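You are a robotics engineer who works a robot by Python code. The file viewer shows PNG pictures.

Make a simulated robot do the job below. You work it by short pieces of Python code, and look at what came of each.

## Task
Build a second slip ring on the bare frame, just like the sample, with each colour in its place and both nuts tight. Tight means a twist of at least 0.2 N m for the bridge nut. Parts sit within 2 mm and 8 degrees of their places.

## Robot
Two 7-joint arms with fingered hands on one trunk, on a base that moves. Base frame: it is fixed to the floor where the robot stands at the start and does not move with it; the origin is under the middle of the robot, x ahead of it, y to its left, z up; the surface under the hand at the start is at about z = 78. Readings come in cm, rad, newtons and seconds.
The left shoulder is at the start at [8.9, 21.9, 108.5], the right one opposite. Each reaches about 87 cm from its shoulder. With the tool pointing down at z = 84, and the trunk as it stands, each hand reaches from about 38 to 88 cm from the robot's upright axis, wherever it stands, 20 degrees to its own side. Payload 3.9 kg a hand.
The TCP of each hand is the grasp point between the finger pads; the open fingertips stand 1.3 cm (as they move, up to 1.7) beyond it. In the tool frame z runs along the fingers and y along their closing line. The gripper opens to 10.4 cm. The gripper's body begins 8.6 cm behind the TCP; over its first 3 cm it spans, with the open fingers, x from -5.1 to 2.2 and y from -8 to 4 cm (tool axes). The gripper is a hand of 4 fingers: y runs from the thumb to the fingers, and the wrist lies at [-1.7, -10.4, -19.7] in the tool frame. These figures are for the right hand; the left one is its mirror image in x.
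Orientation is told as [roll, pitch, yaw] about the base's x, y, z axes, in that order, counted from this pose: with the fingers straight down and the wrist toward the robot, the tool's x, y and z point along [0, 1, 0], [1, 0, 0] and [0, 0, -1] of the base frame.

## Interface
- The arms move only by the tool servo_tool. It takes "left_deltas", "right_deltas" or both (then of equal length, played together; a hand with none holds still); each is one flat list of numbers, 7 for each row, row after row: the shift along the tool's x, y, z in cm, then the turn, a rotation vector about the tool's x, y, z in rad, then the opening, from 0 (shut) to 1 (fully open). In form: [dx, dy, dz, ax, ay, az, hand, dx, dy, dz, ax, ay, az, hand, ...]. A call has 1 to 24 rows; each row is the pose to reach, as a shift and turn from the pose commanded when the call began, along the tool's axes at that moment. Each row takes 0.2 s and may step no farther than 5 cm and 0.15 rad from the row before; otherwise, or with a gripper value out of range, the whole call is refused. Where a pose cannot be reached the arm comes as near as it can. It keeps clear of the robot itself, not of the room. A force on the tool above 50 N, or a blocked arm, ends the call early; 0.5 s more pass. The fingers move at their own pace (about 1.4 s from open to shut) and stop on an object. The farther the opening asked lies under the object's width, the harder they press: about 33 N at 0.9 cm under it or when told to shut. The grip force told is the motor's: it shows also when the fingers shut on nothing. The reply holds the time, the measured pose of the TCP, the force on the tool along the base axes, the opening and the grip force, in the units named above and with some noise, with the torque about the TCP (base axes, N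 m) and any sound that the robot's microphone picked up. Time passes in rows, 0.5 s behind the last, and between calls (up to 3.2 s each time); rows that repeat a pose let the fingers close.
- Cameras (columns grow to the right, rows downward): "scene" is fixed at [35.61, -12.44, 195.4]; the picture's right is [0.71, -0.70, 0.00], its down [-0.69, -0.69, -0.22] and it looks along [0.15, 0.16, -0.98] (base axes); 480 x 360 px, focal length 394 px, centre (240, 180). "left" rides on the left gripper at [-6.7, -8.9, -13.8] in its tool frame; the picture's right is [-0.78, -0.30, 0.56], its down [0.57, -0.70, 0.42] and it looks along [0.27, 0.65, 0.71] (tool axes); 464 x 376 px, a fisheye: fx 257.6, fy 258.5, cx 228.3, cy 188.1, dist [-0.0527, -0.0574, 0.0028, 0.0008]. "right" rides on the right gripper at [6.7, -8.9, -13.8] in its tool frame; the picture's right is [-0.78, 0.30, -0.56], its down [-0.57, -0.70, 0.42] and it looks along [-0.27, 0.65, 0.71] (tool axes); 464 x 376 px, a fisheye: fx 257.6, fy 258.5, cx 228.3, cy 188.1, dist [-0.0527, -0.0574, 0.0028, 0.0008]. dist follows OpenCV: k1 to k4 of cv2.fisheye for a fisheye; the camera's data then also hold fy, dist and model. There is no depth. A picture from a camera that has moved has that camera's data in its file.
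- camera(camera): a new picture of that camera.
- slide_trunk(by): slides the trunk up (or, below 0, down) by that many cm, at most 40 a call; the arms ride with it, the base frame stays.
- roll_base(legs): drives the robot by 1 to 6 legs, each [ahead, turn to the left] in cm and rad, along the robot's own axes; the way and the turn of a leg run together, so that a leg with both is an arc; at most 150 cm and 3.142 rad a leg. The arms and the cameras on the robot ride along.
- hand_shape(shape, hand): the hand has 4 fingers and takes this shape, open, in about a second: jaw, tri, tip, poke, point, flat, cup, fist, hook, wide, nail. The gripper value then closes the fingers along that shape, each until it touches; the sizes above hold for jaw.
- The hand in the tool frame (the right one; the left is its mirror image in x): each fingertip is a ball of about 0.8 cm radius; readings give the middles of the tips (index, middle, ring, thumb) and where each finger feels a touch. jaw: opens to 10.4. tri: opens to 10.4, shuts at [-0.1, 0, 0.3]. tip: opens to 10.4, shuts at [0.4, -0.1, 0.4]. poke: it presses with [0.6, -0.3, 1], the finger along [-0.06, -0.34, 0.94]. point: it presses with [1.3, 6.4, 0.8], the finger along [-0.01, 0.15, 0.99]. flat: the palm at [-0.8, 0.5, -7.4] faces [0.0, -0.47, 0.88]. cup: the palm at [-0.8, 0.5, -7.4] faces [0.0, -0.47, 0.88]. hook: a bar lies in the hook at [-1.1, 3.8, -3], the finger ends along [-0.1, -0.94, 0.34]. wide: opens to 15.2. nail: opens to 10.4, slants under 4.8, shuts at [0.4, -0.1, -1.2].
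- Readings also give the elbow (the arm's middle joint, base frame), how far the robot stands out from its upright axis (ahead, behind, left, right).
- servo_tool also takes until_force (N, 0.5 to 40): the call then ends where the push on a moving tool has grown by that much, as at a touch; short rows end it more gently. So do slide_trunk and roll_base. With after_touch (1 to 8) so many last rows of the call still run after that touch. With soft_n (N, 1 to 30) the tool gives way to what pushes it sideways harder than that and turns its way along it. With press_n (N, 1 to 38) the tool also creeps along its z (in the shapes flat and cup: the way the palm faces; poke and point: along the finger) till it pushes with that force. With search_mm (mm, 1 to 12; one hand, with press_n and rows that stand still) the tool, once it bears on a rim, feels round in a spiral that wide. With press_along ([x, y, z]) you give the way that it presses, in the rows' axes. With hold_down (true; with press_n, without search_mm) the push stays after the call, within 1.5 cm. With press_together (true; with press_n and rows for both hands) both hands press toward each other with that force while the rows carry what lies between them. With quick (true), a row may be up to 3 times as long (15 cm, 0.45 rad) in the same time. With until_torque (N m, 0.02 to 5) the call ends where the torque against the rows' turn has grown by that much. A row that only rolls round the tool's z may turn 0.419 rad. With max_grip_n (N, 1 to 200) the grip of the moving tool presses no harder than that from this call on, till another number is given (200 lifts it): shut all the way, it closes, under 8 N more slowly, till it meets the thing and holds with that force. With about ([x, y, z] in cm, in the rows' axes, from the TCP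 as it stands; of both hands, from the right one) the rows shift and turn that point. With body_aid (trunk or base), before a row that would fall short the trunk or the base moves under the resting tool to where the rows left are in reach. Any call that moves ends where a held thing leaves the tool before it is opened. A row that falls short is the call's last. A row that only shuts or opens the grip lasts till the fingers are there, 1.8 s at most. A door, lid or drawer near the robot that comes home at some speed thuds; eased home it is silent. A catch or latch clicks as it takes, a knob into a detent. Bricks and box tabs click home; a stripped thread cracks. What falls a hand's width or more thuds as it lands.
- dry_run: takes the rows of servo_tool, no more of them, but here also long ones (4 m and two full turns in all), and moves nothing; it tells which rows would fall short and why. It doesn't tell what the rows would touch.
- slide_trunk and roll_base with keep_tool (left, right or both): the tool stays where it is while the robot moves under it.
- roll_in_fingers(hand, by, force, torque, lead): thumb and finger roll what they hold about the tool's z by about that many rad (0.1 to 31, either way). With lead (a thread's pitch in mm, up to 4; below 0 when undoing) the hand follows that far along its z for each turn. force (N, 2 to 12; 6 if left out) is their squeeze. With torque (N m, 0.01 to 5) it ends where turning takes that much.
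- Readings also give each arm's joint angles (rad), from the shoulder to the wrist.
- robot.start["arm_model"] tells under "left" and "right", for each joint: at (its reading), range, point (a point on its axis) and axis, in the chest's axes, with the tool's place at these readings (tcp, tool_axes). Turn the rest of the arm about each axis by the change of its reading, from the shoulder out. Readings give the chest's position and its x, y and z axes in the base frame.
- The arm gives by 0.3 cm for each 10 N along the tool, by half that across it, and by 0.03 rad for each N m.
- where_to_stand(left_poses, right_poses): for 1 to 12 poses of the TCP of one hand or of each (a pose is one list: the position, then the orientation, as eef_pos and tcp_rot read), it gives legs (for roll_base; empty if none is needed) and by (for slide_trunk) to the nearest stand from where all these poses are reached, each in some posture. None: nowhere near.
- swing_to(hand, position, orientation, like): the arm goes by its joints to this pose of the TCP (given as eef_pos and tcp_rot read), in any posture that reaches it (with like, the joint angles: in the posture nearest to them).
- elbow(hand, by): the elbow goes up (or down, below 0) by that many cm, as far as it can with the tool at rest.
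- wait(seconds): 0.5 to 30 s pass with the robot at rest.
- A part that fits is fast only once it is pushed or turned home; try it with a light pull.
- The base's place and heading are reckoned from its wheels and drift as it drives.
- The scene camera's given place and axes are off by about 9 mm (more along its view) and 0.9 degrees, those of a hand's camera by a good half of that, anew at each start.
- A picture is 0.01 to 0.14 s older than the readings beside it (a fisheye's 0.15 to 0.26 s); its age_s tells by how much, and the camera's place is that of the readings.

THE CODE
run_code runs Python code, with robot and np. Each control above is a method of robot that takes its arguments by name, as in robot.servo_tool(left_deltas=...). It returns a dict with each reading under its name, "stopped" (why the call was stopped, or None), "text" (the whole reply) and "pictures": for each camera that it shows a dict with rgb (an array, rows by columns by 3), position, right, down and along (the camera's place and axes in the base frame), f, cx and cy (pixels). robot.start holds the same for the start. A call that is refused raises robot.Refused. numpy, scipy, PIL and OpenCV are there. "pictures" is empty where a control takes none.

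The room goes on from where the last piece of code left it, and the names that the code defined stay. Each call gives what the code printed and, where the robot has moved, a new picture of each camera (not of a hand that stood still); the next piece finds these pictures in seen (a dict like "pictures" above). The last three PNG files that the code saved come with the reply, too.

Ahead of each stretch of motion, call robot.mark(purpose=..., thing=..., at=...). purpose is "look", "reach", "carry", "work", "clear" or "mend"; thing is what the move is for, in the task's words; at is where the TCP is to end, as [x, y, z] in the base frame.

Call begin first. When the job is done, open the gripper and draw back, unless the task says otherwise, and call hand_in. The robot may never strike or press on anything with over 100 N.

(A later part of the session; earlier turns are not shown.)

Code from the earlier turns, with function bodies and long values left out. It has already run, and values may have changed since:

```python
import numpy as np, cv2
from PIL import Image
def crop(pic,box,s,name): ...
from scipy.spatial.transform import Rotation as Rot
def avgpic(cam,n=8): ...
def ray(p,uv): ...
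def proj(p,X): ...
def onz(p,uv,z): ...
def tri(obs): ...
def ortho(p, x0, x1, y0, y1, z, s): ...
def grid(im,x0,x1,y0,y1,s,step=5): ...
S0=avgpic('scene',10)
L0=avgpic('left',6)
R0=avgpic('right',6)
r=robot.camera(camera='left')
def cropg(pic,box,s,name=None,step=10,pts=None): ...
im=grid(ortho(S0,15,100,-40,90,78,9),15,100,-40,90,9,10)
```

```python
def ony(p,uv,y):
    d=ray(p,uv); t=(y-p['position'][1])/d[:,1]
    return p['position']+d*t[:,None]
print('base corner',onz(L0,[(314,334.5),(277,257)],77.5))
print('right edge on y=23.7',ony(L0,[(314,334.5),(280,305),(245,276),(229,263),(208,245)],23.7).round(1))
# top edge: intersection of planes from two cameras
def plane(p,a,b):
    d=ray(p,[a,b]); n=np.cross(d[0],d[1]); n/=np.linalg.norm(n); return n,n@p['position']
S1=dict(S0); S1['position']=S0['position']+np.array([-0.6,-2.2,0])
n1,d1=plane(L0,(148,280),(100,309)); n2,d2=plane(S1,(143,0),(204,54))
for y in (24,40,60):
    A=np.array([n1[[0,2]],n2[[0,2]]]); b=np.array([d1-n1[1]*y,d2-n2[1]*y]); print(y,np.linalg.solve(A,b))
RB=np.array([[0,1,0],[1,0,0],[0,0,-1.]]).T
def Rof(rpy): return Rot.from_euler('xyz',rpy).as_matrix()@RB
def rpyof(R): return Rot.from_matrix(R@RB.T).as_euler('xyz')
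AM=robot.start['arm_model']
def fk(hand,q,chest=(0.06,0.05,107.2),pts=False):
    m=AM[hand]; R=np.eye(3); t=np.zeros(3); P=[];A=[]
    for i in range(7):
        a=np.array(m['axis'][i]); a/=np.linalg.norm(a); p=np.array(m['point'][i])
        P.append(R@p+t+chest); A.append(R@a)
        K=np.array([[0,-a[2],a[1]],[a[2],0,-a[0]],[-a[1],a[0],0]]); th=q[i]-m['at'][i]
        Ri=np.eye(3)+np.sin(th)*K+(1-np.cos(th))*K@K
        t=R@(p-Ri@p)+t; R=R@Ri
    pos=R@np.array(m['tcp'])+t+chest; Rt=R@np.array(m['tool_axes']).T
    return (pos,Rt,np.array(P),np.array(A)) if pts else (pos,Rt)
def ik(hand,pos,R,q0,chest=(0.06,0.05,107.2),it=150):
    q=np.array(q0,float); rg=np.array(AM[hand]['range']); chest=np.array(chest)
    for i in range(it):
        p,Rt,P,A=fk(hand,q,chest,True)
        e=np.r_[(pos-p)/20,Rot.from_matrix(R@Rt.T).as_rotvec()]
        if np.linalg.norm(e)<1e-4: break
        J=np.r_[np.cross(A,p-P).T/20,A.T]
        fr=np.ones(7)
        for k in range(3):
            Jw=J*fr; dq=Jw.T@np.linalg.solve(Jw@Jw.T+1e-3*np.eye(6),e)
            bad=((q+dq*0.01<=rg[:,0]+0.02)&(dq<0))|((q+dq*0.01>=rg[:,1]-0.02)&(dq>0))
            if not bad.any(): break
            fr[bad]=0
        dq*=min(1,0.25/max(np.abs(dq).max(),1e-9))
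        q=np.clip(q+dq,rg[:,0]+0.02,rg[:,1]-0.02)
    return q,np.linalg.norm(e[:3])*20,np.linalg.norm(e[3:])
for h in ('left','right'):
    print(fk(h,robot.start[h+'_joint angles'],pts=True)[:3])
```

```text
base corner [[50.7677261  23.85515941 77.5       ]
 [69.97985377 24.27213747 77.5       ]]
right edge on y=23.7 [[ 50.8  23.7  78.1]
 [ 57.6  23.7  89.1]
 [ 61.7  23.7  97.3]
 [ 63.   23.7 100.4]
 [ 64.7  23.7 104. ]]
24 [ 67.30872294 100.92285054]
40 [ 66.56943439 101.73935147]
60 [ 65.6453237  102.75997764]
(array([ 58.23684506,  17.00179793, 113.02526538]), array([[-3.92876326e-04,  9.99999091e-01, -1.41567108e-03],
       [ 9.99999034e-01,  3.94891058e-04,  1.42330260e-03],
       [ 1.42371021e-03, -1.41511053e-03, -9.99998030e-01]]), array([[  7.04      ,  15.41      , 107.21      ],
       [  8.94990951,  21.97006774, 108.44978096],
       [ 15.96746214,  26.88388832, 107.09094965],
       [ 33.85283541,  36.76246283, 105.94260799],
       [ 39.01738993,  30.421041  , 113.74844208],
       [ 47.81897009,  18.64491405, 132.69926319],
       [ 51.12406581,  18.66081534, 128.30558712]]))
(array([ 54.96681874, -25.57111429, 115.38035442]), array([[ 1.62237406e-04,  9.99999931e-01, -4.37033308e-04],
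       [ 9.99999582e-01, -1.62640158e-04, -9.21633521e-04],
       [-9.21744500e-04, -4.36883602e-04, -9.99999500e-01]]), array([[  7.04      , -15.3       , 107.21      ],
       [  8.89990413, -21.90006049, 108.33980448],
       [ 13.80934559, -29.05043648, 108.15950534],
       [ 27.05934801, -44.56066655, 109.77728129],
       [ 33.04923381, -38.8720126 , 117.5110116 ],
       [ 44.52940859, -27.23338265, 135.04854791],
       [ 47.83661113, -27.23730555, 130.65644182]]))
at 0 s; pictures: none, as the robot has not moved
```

```python
from scipy.spatial.transform import Slerp
ST=dict(robot.start)
def upd(r):
    for k,v in r.items():
        if k not in('pictures',): ST[k]=v
    return r
def pose(h): return np.array(ST[h+'_eef_pos'],float),Rof(ST[h+'_tcp_rot'])
def show(r,h):
    print('stop:',r['stopped'],'| pos',r[h+'_eef_pos'],'rot',r[h+'_tcp_rot'],'F',r[h+'_contact_force'],'T',r[h+'_wrist_torque'],'open',r[h+'_opening'],'grip',r[h+'_gripper_force'])
    known=('time','left_','right_','trunk travel','robot x','stands out','chest ')
    for l in r['text'].split('\n'):
        if not l.startswith(known) or 'touch' in l or 'mean' in l: print('   >',l)
# obstacles as boxes (lo,hi) and the leaning card
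OB={'sample':([63,3.5,77],[71,19,88]),'sign':([70.2,4.8,77],[72.3,17.8,93.8]),'frame':([45.8,-8.6,77],[48.6,4,88]),
    'printer':([35,-31,77],[49.5,-15.5,86]),'tray':([58.5,-26,77],[81,-3,81.5])}
def dbox(P,b):
    lo,hi=np.array(b[0]),np.array(b[1]); return np.linalg.norm(np.maximum(np.maximum(lo-P,P-hi),0),axis=-1)
CARD0=np.array([50.7,78.]); CARD1=np.array([66.,103.5])
def dcard(P):
    v=CARD1-CARD0; t=np.clip(((P[...,[0,2]]-CARD0)@v)/(v@v),0,1)
    d=np.linalg.norm(P[...,[0,2]]-CARD0-t[...,None]*v,axis=-1)
    dy=np.maximum(np.maximum(23.6-P[...,1],P[...,1]-67),0); return np.hypot(d,dy)
def dwall(P): return 83.6+0.072*P[...,1]-P[...,0]
def spheres(h,pos,R,op=6.,P=None):
    s=1 if h=='right' else -1
    L=[([6.7*s,-8.9,-13.8],2.8),([3.5*s,-8,-15],2.2),([-1.7*s,-10.4,-19.7],5.),([-1.7*s,-7,-15.2],4.2),([-1.3*s,-3.5,-11],4.2),([-1.3*s,0,-8.3],3.9),
       ([0.8*s,op/2+1.8,-3.5],1.3),([-1.1*s,4.5,-5],1.5),([-3.6*s,4.5,-5],1.5),([0,-op/2-1.6,-3.5],1.5),([0,-op/2-.8,0],.9),([0.8*s,op/2+.8,0],.9),([-3.5*s,op/2+.8,-1],1.)]
    C=[pos+R@np.array(a) for a,b in L]; r=[b for a,b in L]
    if P is not None:
        for t in np.linspace(0,1,9): C.append(P[3]*(1-t)+P[5]*t); r.append(5.5)
        for t in np.linspace(0,1,6): C.append(P[1]*(1-t)+P[3]*t); r.append(6.)
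    return np.array(C),np.array(r)
def clear(C,r,skip=()):
    o={k:(dbox(C,b)-r).min() for k,b in OB.items() if k not in skip}
    o['card']=(dcard(C)-r).min(); o['wall']=(dwall(C)-r).min()
    return o
def mkpath(p0,R0_,o0,wps,v=3.5,w=0.12,rad=3.0,nmin=2):
    # wps: (pos,R,open). smooth corner rounding + ease in/out; returns list of (pos,R,open)
    Pn=[np.array(p0,float)]+[np.array(a[0],float) for a in wps]; Rs=[R0_]+[a[1] for a in wps]; Os=[o0]+[a[2] for a in wps]
    seg=[max(np.linalg.norm(Pn[i+1]-Pn[i])/v,Rot.from_matrix(Rs[i+1]@Rs[i].T).magnitude()/w,1e-3) for i in range(len(wps))]
    s=np.r_[0,np.cumsum(seg)]; T=s[-1]
    sl=Slerp(s,Rot.from_matrix(np.array(Rs))); Pn=np.array(Pn)
    n=max(nmin,int(np.ceil(T+1.2)))
    wt=np.ones(n); 
    if n>=4: wt[0]=.55; wt[-1]=.3; wt[-2]=.75
    elif n>=2: wt[-1]=.6
    u=np.cumsum(wt)/wt.sum()*T
    out=[]
    for x in u:
        hw=min(rad/v,x,T-x); xs=np.linspace(x-hw,x+hw,9)
        p=np.array([np.interp(xs,s,Pn[:,k]).mean() for k in range(3)])
        Rm=sl(np.clip(xs,0,T)).mean().as_matrix()
        out.append((p,Rm,float(np.interp(x,s,Os))))
    return out
def torows(p0,R0_,path):
    rows=[]
    for p,R,o in path:
        rows+=list(R0_.T@(p-p0))+list(Rot.from_matrix(R0_.T@R).as_rotvec())+[float(np.clip(o,0,1))]
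    return [float(x) for x in rows]
def check(h,path,skip=(),q=None,chest=None,verbose=True):
    q=np.array(ST[h+'_joint angles']) if q is None else q; chest=np.array(ST['chest position']) if chest is None else chest
    m={}; me=0
    for p,R,o in path:
        q,e,ea=ik(h,p,R,q,chest); me=max(me,e+ea*20)
        P=fk(h,q,chest,True)[2]; C,r=spheres(h,p,R,o*10.4,P)
        for k,d in clear(C,r,skip).items(): m[k]=min(m.get(k,99),d)
    if verbose: print('n',len(path),'ikerr %.2f'%me,{k:round(float(d),1) for k,d in m.items() if d<8},'q',q.round(2))
    return m,me,q
CAMP={'left':np.array([-6.7,-8.9,-13.8]),'right':np.array([6.7,-8.9,-13.8])}
CAMR={}
for h,p in(('left',L0),('right',R0)):
    pos,R=pose(h); CAMR[h]=R.T@np.stack([p['right'],p['down'],p['along']],1)
def fakecam(h,pos,R):
    p=dict(L0); M=R@CAMR[h]; p.update(position=pos+R@CAMP[h],right=M[:,0],down=M[:,1],along=M[:,2]); return p
for i in range(4):
    p=robot.camera(camera='left')['pictures']['left']; print(p['position'],p['along'])
Rl=Rof([0,-0.70,0.38]); pl=np.array([56.5,13.5,87.])
c=fakecam('left',pl,Rl); print(c['position'],proj(c,[[67,17,88],[67,17,79],[66,6,88],[66,6,79]]).round())
p0,R0_=pose('left')
path=mkpath(p0,R0_,1,[([55.5,12.5,103],Rof([0,-0.3,0.15]),0.7),(pl,Rl,0.6)])
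check('left',path)
print(robot.dry_run(left_deltas=torows(p0,R0_,path))['text'])
```

```text
[ 49.37  10.15 126.77] [ 0.648   0.2644 -0.7143]
[ 49.37  10.15 126.77] [ 0.648   0.2644 -0.7143]
[ 49.37  10.15 126.77] [ 0.648   0.2644 -0.7143]
[ 49.37  10.15 126.77] [ 0.648   0.2644 -0.7143]
[44.40764018  1.45549722 91.82128477] [[239. 182.]
 [286. 243.]
 [324. 130.]
 [371. 210.]]
n 10 ikerr 0.00 {'sample': 2.8, 'frame': 1.3, 'card': 5.0} q [ 0.68  0.84 -1.18  2.14 -0.41 -1.72  1.65]
every row is in reach
left fingertips at the last pose, as now bent (base frame): [[61.3, 14.2, 90.6], [60.6, 16.4, 90.6], [59.4, 18.5, 90.9], [52.3, 11.9, 83.1]]
at 0 s; pictures: scene
```

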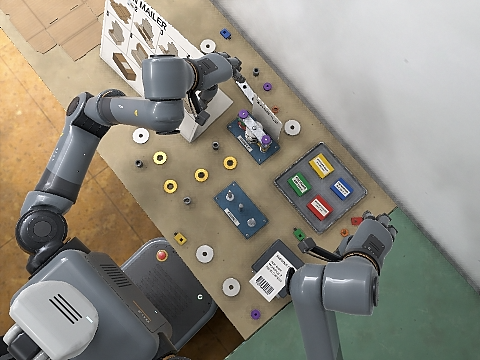

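```python
PICS=[]
def keep(r,tag=''):
    for k,p in r.get('pictures',{}).items():
        p=dict(p); p['cam']=k; p['tag']=tag; PICS.append(p)
def go(h,wps,v=3.5,w=0.12,rad=3.,skip=(),minclear=0.8,hold=0,pr=True,**kw):
    p0,R0_=pose(h); o0=OPEN[h]
    path=mkpath(p0,R0_,o0,wps,v,w,rad); path+= [path[-1]]*hold
    m,me,q=check(h,path,skip,verbose=pr)
    assert min(m.values())>minclear,m
    r=None
    while path:
        part,path=path[:24],path[24:]
        p0,R0_=pose(h)
        r=upd(robot.servo_tool(**{h+'_deltas':torows(p0,R0_,part)},**kw))
        OPEN[h]=part[-1][2]
        if r['stopped']: break
    if pr: show(r,h)
    return r
OPEN={'left':1.,'right':1.}
Rl=Rof([0,-0.70,0.22]); pl=np.array([56.,15.,87.])
c=fakecam('left',pl,Rl); print(c['position'],proj(c,[[67,17,88],[67,17,79],[66,6,88],[66,6,79]]).round())
robot.mark(purpose='look',thing='sample slip ring',at=list(pl))
r=upd(robot.hand_shape(shape='nail',hand='left')); print(r['left_fingertips'],r['left_opening'])
r=go('left',[([55.,14,103],Rof([0,-0.3,0.1]),0.8),(pl,Rl,0.65)])
print(r['text'])
L1=avgpic('left',6); S2=avgpic('scene',6)
cropg(L1,(200,90,440,290),5.5,'a.png')
```

```text
[42.14318388  5.03587133 91.82128477] [[237. 183.]
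 [284. 244.]
 [323. 126.]
 [368. 201.]]
[[-1.19, 5.85, 0.24], [1.05, -0.32, -4.03], [2.94, -0.7, -4.91], [-0.01, -6.0, 0.14]] 9.84
n 9 ikerr 0.00 {'sample': 3.2, 'frame': 2.6, 'card': 3.6} q [ 0.47  0.94 -1.01  2.22 -0.48 -1.45  1.55]
stop: None | pos [55.97, 14.96, 87.04] rot [-0.004, -0.693, 0.215] F [0.2, 0.2, 1.2] T [0.0, -0.01, -0.02] open 6.86 grip 0.1
   > left joints allow a turn about the tool's z of: [5.585, -1.571]
time: 3.2
left_eef_pos: [55.97, 14.96, 87.04]
left_tcp_rot: [-0.004, -0.693, 0.215]
left_contact_force: [0.2, 0.2, 1.2]
left_wrist_torque: [0.0, -0.01, -0.02]
left_opening: 6.86
left_gripper_force: 0.1
left_shape: nail
left_fingertips: [[-0.95, 3.81, 0.33], [1.04, -0.45, -4.59], [3.01, -0.75, -5.41], [0.0, -3.95, 0.05]]
left_joint angles: [0.565, 1.014, -1.103, 2.244, -0.422, -1.473, 1.637]
left_elbow: [21.74, 44.11, 93.87]
right_eef_pos: [55.08, -25.57, 115.4]
right_tcp_rot: [0.001, -0.001, 0.0]
right_contact_force: [-0.3, 0.2, -0.2]
right_wrist_torque: [0.0, -0.02, 0.0]
right_opening: 10.36
right_gripper_force: 0.1
right_shape: jaw
right_fingertips: [[1.21, 5.86, 0.24], [-1.1, 6.07, 0.4], [-3.5, 5.94, -0.05], [0.04, -6.03, 0.17]]
right_joint angles: [1.14, 1.196, -0.291, 1.962, 1.295, -1.885, 0.803]
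right_elbow: [27.18, -44.44, 109.78]
left joints allow a turn about the tool's z of: [5.585, -1.571]
trunk travel left (down, up): [-52.5, 41.5]
robot x, y, heading: [0.48, 0.17, -0.002]
stands out: [62.7, 23.5, 50.8, 52.5]
chest position: [0.02, 0.03, 107.12]
chest axes: [[1.0, 0.0, 0.0], [0.0, 1.0, -0.0001], [0.0, 0.0001, 1.0]]
at 3 s; pictures: scene, left, a.png
```

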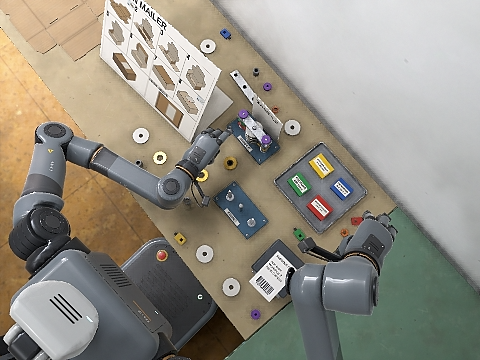

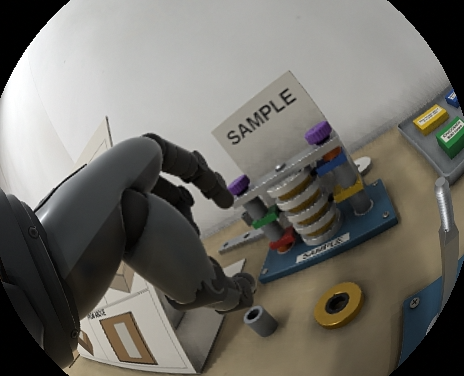

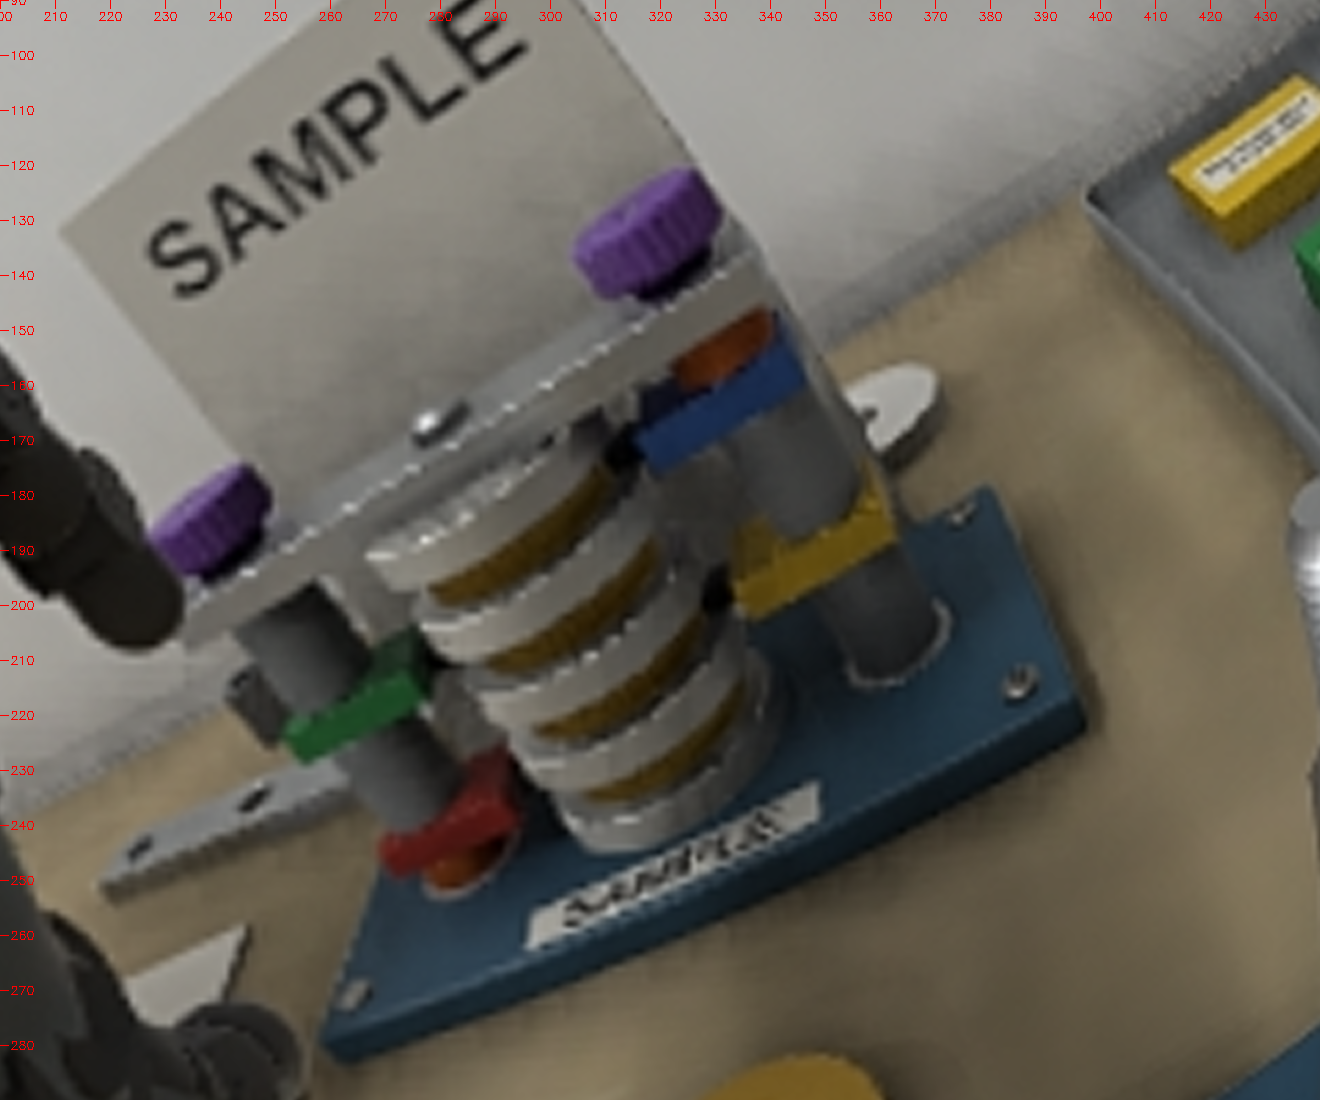

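```python
def vview(p,target,fov_cm,s,up=(0,0,1),gamma=0.7,pts=None):
    # virtual upright pinhole view centred on target; s px per cm at the target
    t=np.array(target,float); a=t-p['position']; D=np.linalg.norm(a); a/=D
    rgt=np.cross(a,up); rgt/=np.linalg.norm(rgt); dn=np.cross(a,rgt)
    W,H=int(fov_cm[0]*s),int(fov_cm[1]*s)
    U,V=np.meshgrid((np.arange(W)-W/2)/s,(np.arange(H)-H/2)/s)
    X=t+U[...,None]*rgt+V[...,None]*dn
    uv=proj(p,X.reshape(-1,3)).astype(np.float32)
    im=cv2.remap(p['rgb'],uv[:,0].reshape(H,W),uv[:,1].reshape(H,W),cv2.INTER_CUBIC)
    im=(255*(im/255.)**gamma).astype(np.uint8)
    if pts is not None:
        for q in np.atleast_2d(pts):
            d=q-p['position']; d=d/(d@a)*D
            cv2.circle(im,(int(round(d@rgt*s+W/2)),int(round(d@dn*s+H/2))),1,(0,255,255),-1)
    return im
def pview(p,o,ex,ey,rx,ry,s,gamma=0.7,step=1):
    o,ex,ey=map(lambda a:np.array(a,float),(o,ex,ey))
    us=np.arange(rx[0],rx[1],1/s); vs=np.arange(ry[1],ry[0],-1/s)
    U,V=np.meshgrid(us,vs); X=o+U[...,None]*ex+V[...,None]*ey
    uv=proj(p,X.reshape(-1,3)).astype(np.float32)
    im=cv2.remap(p['rgb'],uv[:,0].reshape(U.shape),uv[:,1].reshape(U.shape),cv2.INTER_CUBIC)
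    im=(255*(im/255.)**gamma).astype(np.uint8)
    for a in np.arange(np.ceil(rx[0]/step)*step,rx[1],step):
        u=int(round((a-rx[0])*s)); cv2.putText(im,'%g'%a,(u-8,12),0,0.4,(255,0,0),1)
        for b in np.arange(np.ceil(ry[0]/step)*step,ry[1],step):
            cv2.drawMarker(im,(u,int(round((ry[1]-b)*s))),(255,0,0),cv2.MARKER_CROSS,4,1)
    for b in np.arange(np.ceil(ry[0]/step)*step,ry[1],step):
        cv2.putText(im,'%g'%b,(2,int(round((ry[1]-b)*s))+4),0,0.4,(255,0,0),1)
    return im
def save(im,n): Image.fromarray(im).save(n)
save(pview(L1,[66.6,0,0],[-0.06,-1,0],[0,0,1],(-21,-2),(75,90),65),'a.png')
cropg(L1,(230,165,464,376),5.2,'b.png')
im=grid(ortho(S2,45,92,0,56,78,20),45,92,0,56,20,5); save(im,'c.png')
for n,a,b in [('sNR',(372.7,233.3),(385.3,214)),('sNL',(310.5,269),(264.5,271)),('shaft',(326.7,225.3),(280,165)),('ring',(365.3,280.3),(338,302)),('fFL',(397.7,278),(415,302)),('sleeve',(332.3,298.2),(254.5,314))]:
    X,e=tri([(L0,np.array(a)),(L1,np.array(b))]); print(n,X.round(2),e)
```

```text
sNR [62.1   4.86 78.74] [array([-0.1,  0.1]), array([ 0.2, -0.2])]
sNL [63.25 18.91 78.74] [array([-0.4,  0.7]), array([ 1.1, -0.9])]
shaft [65.83 11.57 87.09] [array([-0.3,  0.3]), array([ 0.5, -0.4])]
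ring [55.14 10.6  78.21] [array([-0.3,  0.5]), array([ 1.1, -0.9])]
fFL [51.34  4.83 78.27] [array([-0.2,  0.2]), array([ 0.6, -0.5])]
sleeve [55.51 17.41 79.82] [array([-0.2,  0.5]), array([ 0.9, -0.7])]
at 3 s; pictures: a.png, b.png, c.png
```

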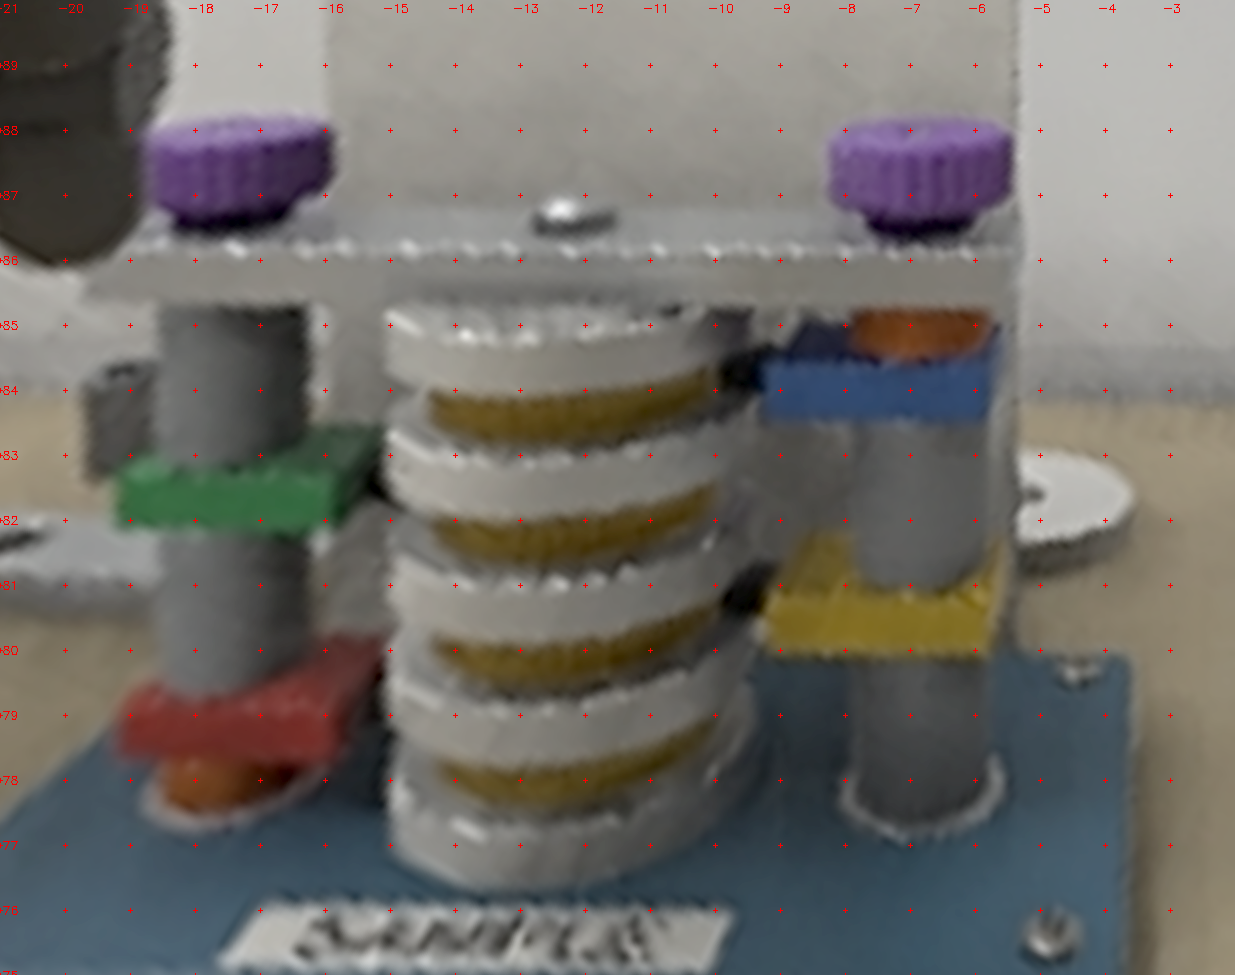

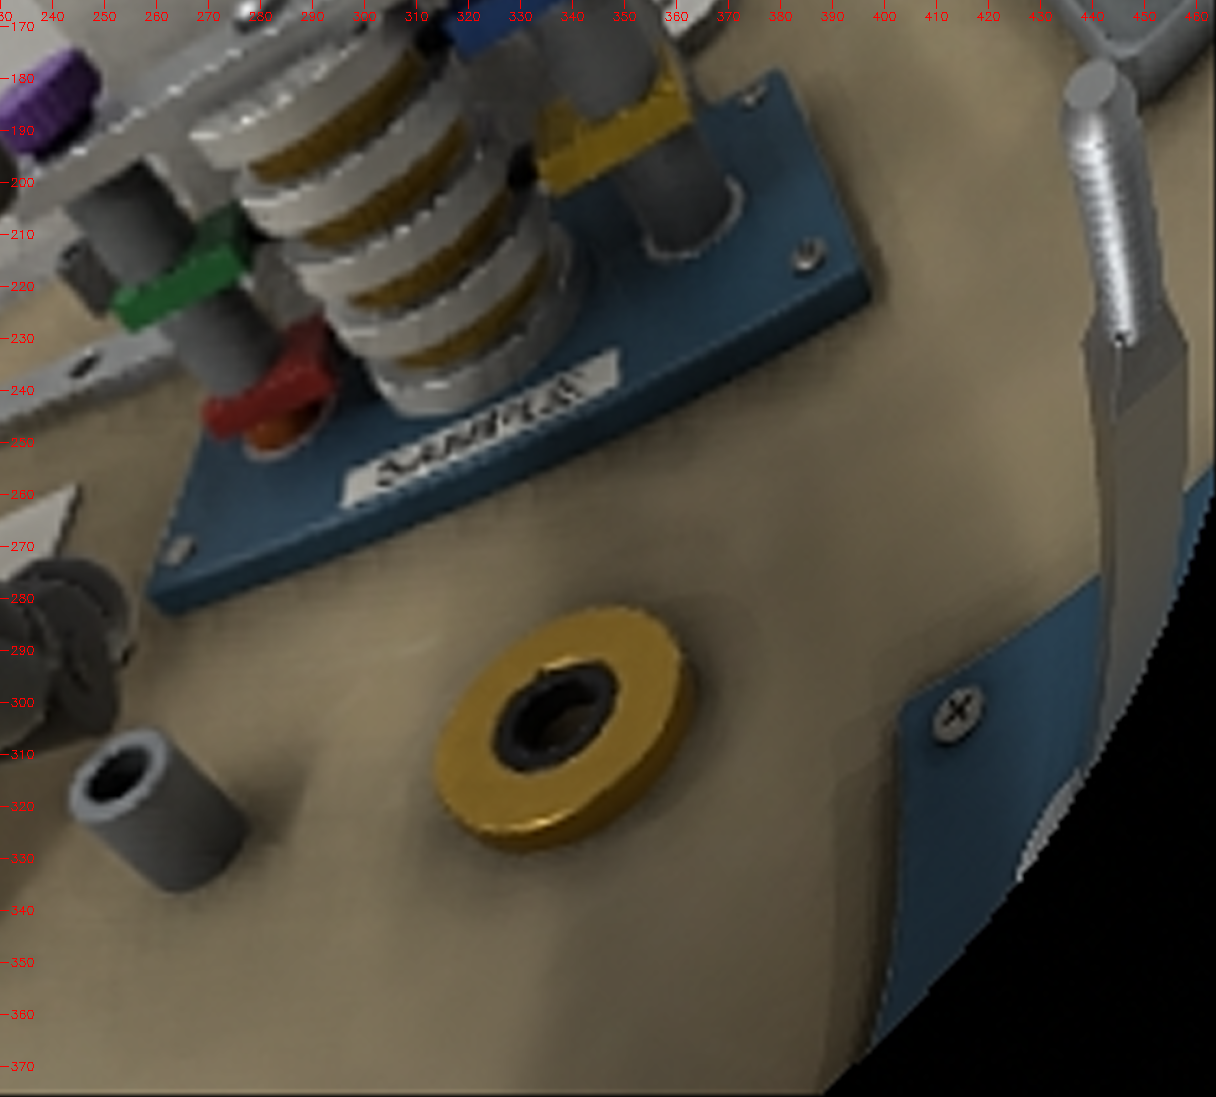

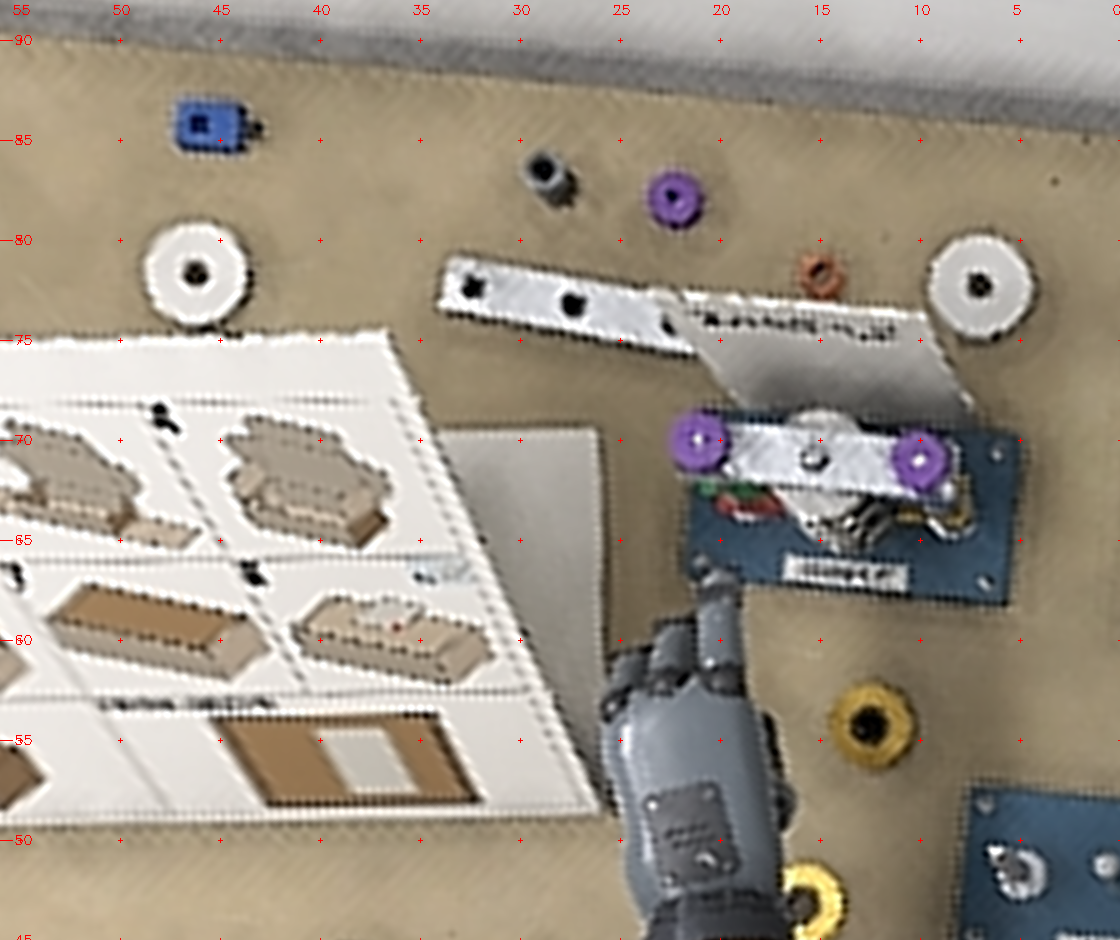

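```python
def wts(**k):
    r=robot.where_to_stand(**k); return r['text']
T={'W2':('left',[41.5,36,79],0),'W4':('right',[30.5,-4.5,79],0.9),'W4y0':('right',[30.5,-4.5,79],0.0),'W4L':('left',[30.5,-4.5,79],-0.9),'W5':('right',[29.3,-16.5,79],0.7),
 'yelL':('left',[28.5,4,79],0),'yelR':('right',[28.5,4,79],0),'N2':('right',[29,-26.5,79],0.5),'O2':('right',[64.3,-28.7,79],0),'red':('right',[69.5,-29,79],0.87),
 'grn180':('right',[54.3,-20,79],3.1),'grn180L':('left',[54.3,-20,79],3.1),'post180R':('right',[47.6,2.8,86],3.1),'post180L':('left',[47.6,2.8,86],3.1),'postR_L':('left',[47,-7.3,88],0),'postL_R':('right',[47.6,2.8,88],0),
 'G3':('left',[35,29.5,80],0),'B3':('left',[37.2,17.7,79],0),'G2':('left',[37.6,10.8,80],0),'W3L':('left',[77,4.5,79],0.5),'W3R':('right',[77,4.5,79],0.9)}
for n,(h,p,y) in T.items():
    print(n,wts(**{h+'_poses':[p+[0,0,y]]}))
```

```text
W2 legs: []
by: 0.0
W4 legs: []
by: 10.0
W4y0 legs: []
by: 10.0
W4L legs: []
by: 10.0
W5 legs: []
by: 10.0
yelL legs: []
by: 10.0
yelR legs: []
by: 0.0
N2 legs: []
by: 10.0
O2 legs: []
by: 0.0
red legs: [[0.0, 0.262]]
by: -10.0
grn180 legs: [[0.0, 0.262]]
by: 0.0
grn180L legs: [[0.0, -1.571]]
by: 0.0
post180R legs: [[0.0, 0.262]]
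by: 0.0
post180L legs: [[0.0, -0.262]]
by: 0.0
postR_L legs: []
by: 0.0
postL_R legs: []
by: 0.0
G3 legs: []
by: 0.0
B3 legs: []
by: 10.0
G2 legs: []
by: 10.0
W3L legs: [[0.0, -1.571], [7.5, 0.0], [0.0, 1.309]]
by: -10.0
W3R legs: [[0.0, 1.047]]
by: 0.0
at 3 s; pictures: scene
```

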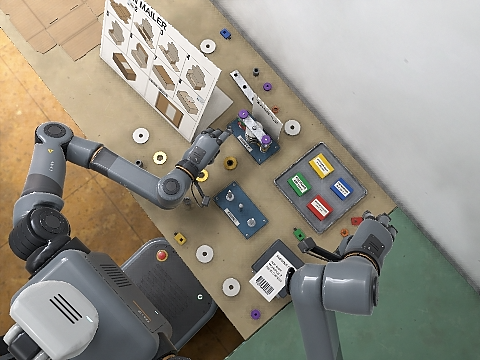

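```python
rng=np.random.default_rng(0)
def bestik(h,pos,R,chest,n=10):
    rg=np.array(AM[h]['range']); out=[]
    for i in range(n):
        q0=np.array(AM[h]['at']) if i==0 else rg[:,0]+(rg[:,1]-rg[:,0])*(0.15+0.7*rng.random(7))
        q,e,ea=ik(h,np.array(pos,float),R,q0,chest,60)
        if e<0.05 and ea<0.01: out.append((np.minimum(q-rg[:,0],rg[:,1]-q).min(),q))
    return sorted(out,key=lambda a:-a[0])
for n,(h,p,y) in T.items():
    s=n
    for dz in (0,10,18):
        o=bestik(h,p,Rof([0,0,y]),(0,0,107.2+dz),8)
        s+=' | %d: '%dz+('%.2f q4=%.2f q6=%.2f'%(o[0][0],o[0][1][3],o[0][1][5]) if o else 'none')
    print(s)
cropg(S2,(0,200,260,360),5,'a.png')
```

```text
W2 | 0: 0.16 q4=2.24 q6=-1.32 | 10: 0.29 q4=2.22 q6=-0.45 | 18: 0.46 q4=2.05 q6=-0.66
W4 | 0: none | 10: 0.10 q4=2.41 q6=-1.39 | 18: 0.28 q4=2.23 q6=-1.13
W4y0 | 0: 0.02 q4=2.43 q6=-1.13 | 10: 0.19 q4=2.32 q6=-1.39 | 18: 0.42 q4=2.09 q6=-1.14
W4L | 0: 0.06 q4=2.45 q6=-1.65 | 10: 0.24 q4=2.27 q6=-1.30 | 18: 0.43 q4=2.08 q6=-1.06
W5 | 0: none | 10: 0.10 q4=2.41 q6=1.26 | 18: 0.34 q4=2.17 q6=0.85
yelL | 0: 0.06 q4=2.46 q6=-1.18 | 10: 0.20 q4=2.31 q6=-1.29 | 18: 0.40 q4=2.12 q6=-1.22
yelR | 0: 0.26 q4=2.25 q6=-1.53 | 10: 0.39 q4=2.12 q6=-1.47 | 18: 0.58 q4=1.93 q6=-1.31
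N2 | 0: none | 10: 0.20 q4=2.31 q6=0.68 | 18: 0.35 q4=2.10 q6=0.85
O2 | 0: 0.72 q4=1.79 q6=-1.16 | 10: 0.92 q4=1.59 q6=-1.09 | 18: 1.10 q4=1.42 q6=-0.78
red | 0: 0.97 q4=1.23 q6=-0.90 | 10: 0.99 q4=1.03 q6=-0.89 | 18: 0.58 q4=0.62 q6=-0.94
grn180 | 0: 0.18 q4=0.95 q6=1.83 | 10: 0.09 q4=0.72 q6=1.91 | 18: 0.24 q4=0.33 q6=1.77
grn180L | 0: none | 10: none | 18: none
post180R | 0: 0.37 q4=1.34 q6=-1.60 | 10: 0.40 q4=1.25 q6=-1.46 | 18: 0.41 q4=0.75 q6=1.60
post180L | 0: 0.11 q4=1.53 q6=-1.89 | 10: 0.38 q4=1.43 q6=-1.62 | 18: 0.56 q4=1.26 q6=-1.44
postR_L | 0: 0.67 q4=1.84 q6=1.08 | 10: 0.43 q4=2.09 q6=-1.48 | 18: 0.59 q4=1.67 q6=1.01
postL_R | 0: 0.22 q4=2.24 q6=-1.79 | 10: 0.54 q4=1.93 q6=1.39 | 18: 0.50 q4=1.98 q6=-1.50
G3 | 0: 0.04 q4=2.45 q6=0.80 | 10: 0.09 q4=2.36 q6=-0.65 | 18: 0.26 q4=2.25 q6=-0.77
B3 | 0: none | 10: 0.13 q4=2.39 q6=-1.22 | 18: 0.34 q4=2.17 q6=-1.00
G2 | 0: 0.06 q4=2.45 q6=-1.54 | 10: 0.21 q4=2.30 q6=-1.25 | 18: 0.36 q4=2.15 q6=-1.19
W3L | 0: 0.59 q4=0.72 q6=-1.27 | 10: none | 18: none
W3R | 0: none | 10: none | 18: none
at 3 s; pictures: a.png
```

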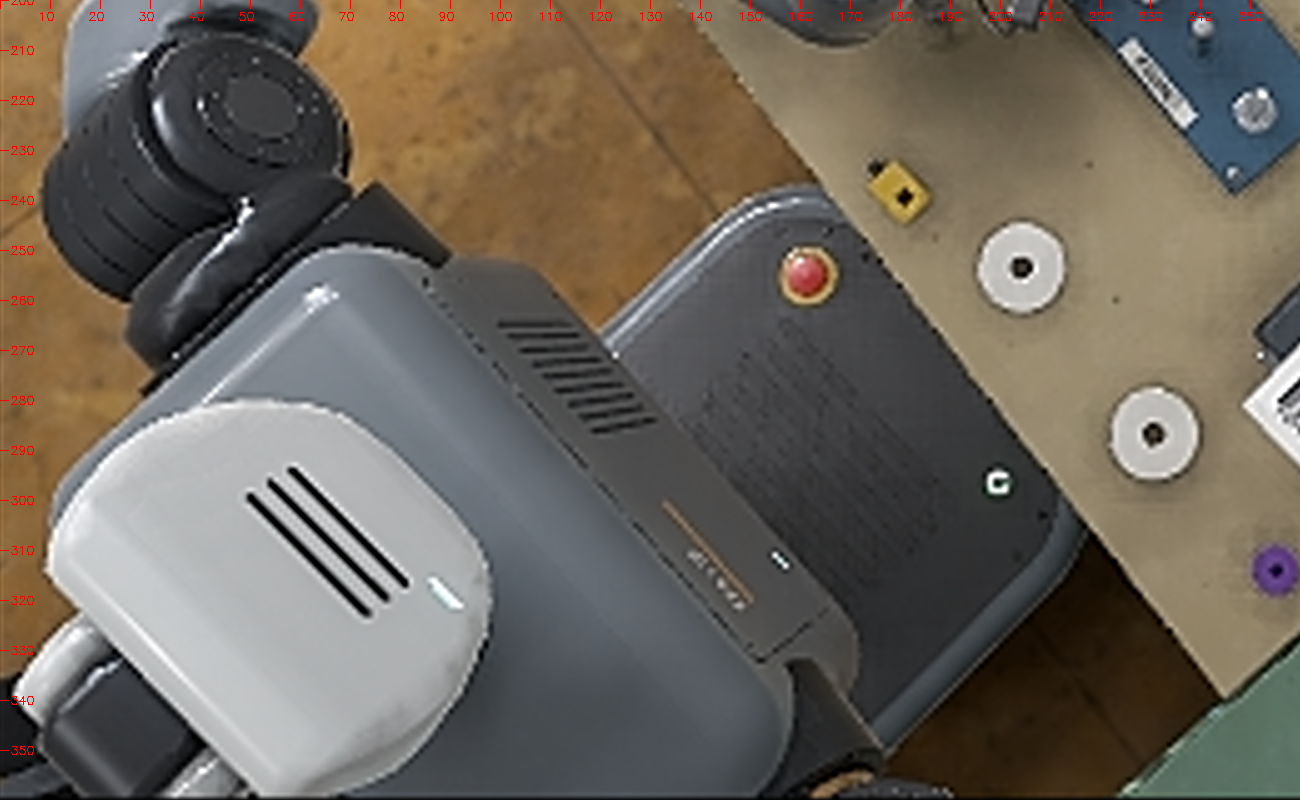

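```python
def snap(h,n=4,tag=''):
    p=avgpic(h,n); p['cam']=h; p['tag']=tag; p['tips']=np.array(ST[h+'_fingertips'])
    M=np.stack([p['right'],p['down'],p['along']],1); U,_,Vt=np.linalg.svd(M@CAMR[h].T); p['R']=U@Vt
    p['pos']=p['position']-p['R']@CAMP[h]; p['base']=list(ST['robot x, y, heading'])
    PICS.append(p); return p
# exact nominal mount from several readings
def addpose(p,h,tips):
    M=np.stack([p['right'],p['down'],p['along']],1); U,_,Vt=np.linalg.svd(M@CAMR[h].T); p['R']=U@Vt
    p['pos']=p['position']-p['R']@CAMP[h]; p['cam']=h; p['tips']=np.array(tips); PICS.append(p)
addpose(L0,'left',robot.start['left_fingertips']); addpose(R0,'right',robot.start['right_fingertips']); addpose(L1,'left',ST['left_fingertips'])
robot.mark(purpose='reach',thing='white disc 1',at=[41.3,36.3,83.])
r=upd(robot.slide_trunk(by=13)); show(r,'left'); print(r['chest position'],r['right_eef_pos'])
r=go('left',[([43.5,21,95],Rof([0,-0.4,0.1]),0.7),([41.3,35,88],Rof([0,-0.05,0]),0.72),([41.3,36.3,83.],Rof([0,0,0]),0.72)])
print(r['left_fingertips'],r['left_joint angles'])
L2=snap('left',4,'W2 hover')
cropg(L2,(170,130,370,376),4.5,'a.png',pts=proj(L2,L2['pos']+L2['tips']@L2['R'].T))
```

```text
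stop: None | pos [55.94, 14.95, 99.83] rot [-0.003, -0.693, 0.215] F [-0.1, -0.4, 0.6] T [0.03, 0.01, 0.0] open 6.81 grip 0.0
[-0.0, 0.05, 120.14] [55.0, -25.65, 128.38]
n 12 ikerr 1.89 {'card': 5.8} q [-0.16 -0.23  0.37  2.27  0.14 -1.47 -0.47]
stop: None | pos [44.86, 21.05, 95.26] rot [0.003, -0.426, 0.113] F [0.2, -0.3, -0.5] T [0.02, 0.02, 0.0] open 7.42 grip 0.2
   > left hand out of reach, approached as far as the arm can: row 5 (row 5: joint 4 at its end (1 is at the shoulder); short by 1.5 cm and 0.035 rad)
   > left joints allow a turn about the tool's z of: [0.0, -0.524]
[[-1.11, 4.27, 0.43], [1.02, -0.33, -4.57], [3.01, -0.75, -5.41], [0.0, -4.46, 0.36]] [-0.414, 0.223, -0.44, 2.513, -0.456, -1.096, 0.504]
at 8 s; pictures: scene, right, left, a.png
```

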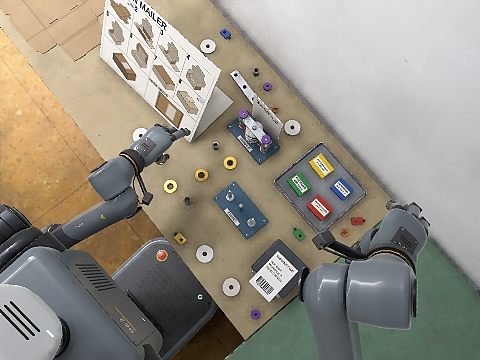

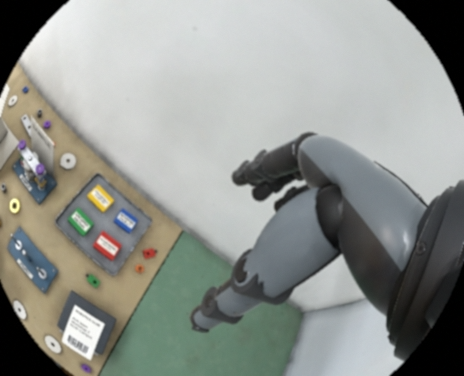

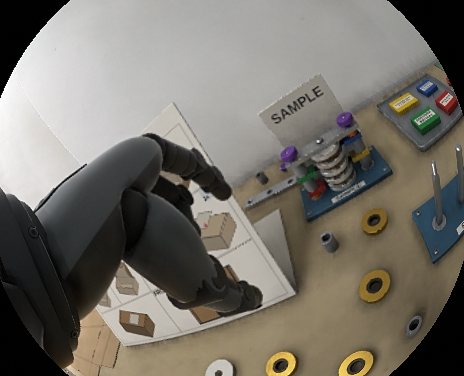

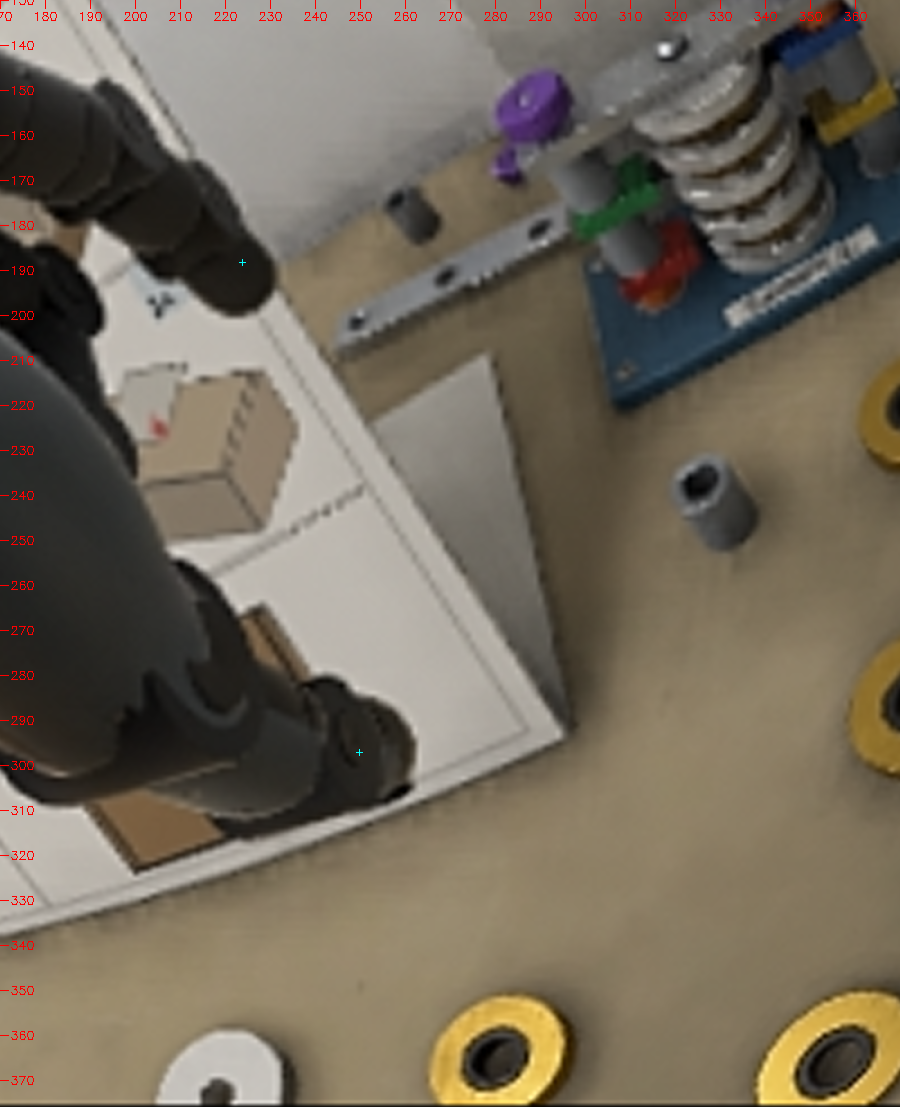

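```python
def go(h,wps,v=3.5,w=0.12,rad=3.,skip=(),minclear=0.8,hold=0,pr=True,dry=False,**kw):
    p0,R0_=pose(h); o0=OPEN[h]
    path=mkpath(p0,R0_,o0,wps,v,w,rad); path+= [path[-1]]*hold
    m,me,q=check(h,path,skip,verbose=pr or dry)
    sub=path if len(path)<=24 else [path[int(round(i))] for i in np.linspace(0,len(path)-1,24)]
    t=robot.dry_run(**{h+'_deltas':torows(p0,R0_,sub)})['text']
    if dry: print(t); return
    assert t.startswith('every row is in reach'),t
    assert min(m.values())>minclear,m
    r=None
    while path:
        part,path=path[:24],path[24:]
        p0,R0_=pose(h)
        r=upd(robot.servo_tool(**{h+'_deltas':torows(p0,R0_,part)},**kw))
        OPEN[h]=part[-1][2]
        if r['stopped'] or 'out of reach' in r['text']: break
    if pr: show(r,h)
    return r
OPEN['left']=0.71
print(ST['left_elbow'])
r=go('left',[([44.5,27,89],Rof([0,-0.12,0.03]),0.72),([41.3,36.3,83.],Rof([0,0,0]),0.72)])
print(r['left_fingertips'],r['left_joint angles'],r['left_elbow'])
L3=snap('left',4,'W2 hover')
cropg(L3,(170,130,370,376),4.5,'a.png',pts=proj(L3,L3['pos']+L3['tips']@L3['R'].T))
```

```text
[-3.13, 26.79, 93.14]
n 8 ikerr 0.00 {'card': 5.8} q [-0.24 -0.09  0.28  2.27  0.21 -1.42 -0.34]
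stop: None | pos [41.34, 36.35, 83.32] rot [0.0, -0.002, 0.003] F [0.7, -0.1, 0.1] T [0.01, 0.0, -0.02] open 7.61 grip 0.1
   > left joints allow a turn about the tool's z of: [3.84, -1.92]
[[-1.09, 4.34, 0.47], [1.02, -0.33, -4.57], [3.01, -0.75, -5.41], [-0.02, -4.53, 0.33]] [-0.433, 0.424, 0.096, 2.297, 0.407, -1.208, 0.106] [-3.09, 33.96, 95.71]
at 10 s; pictures: scene, left, a.png
```

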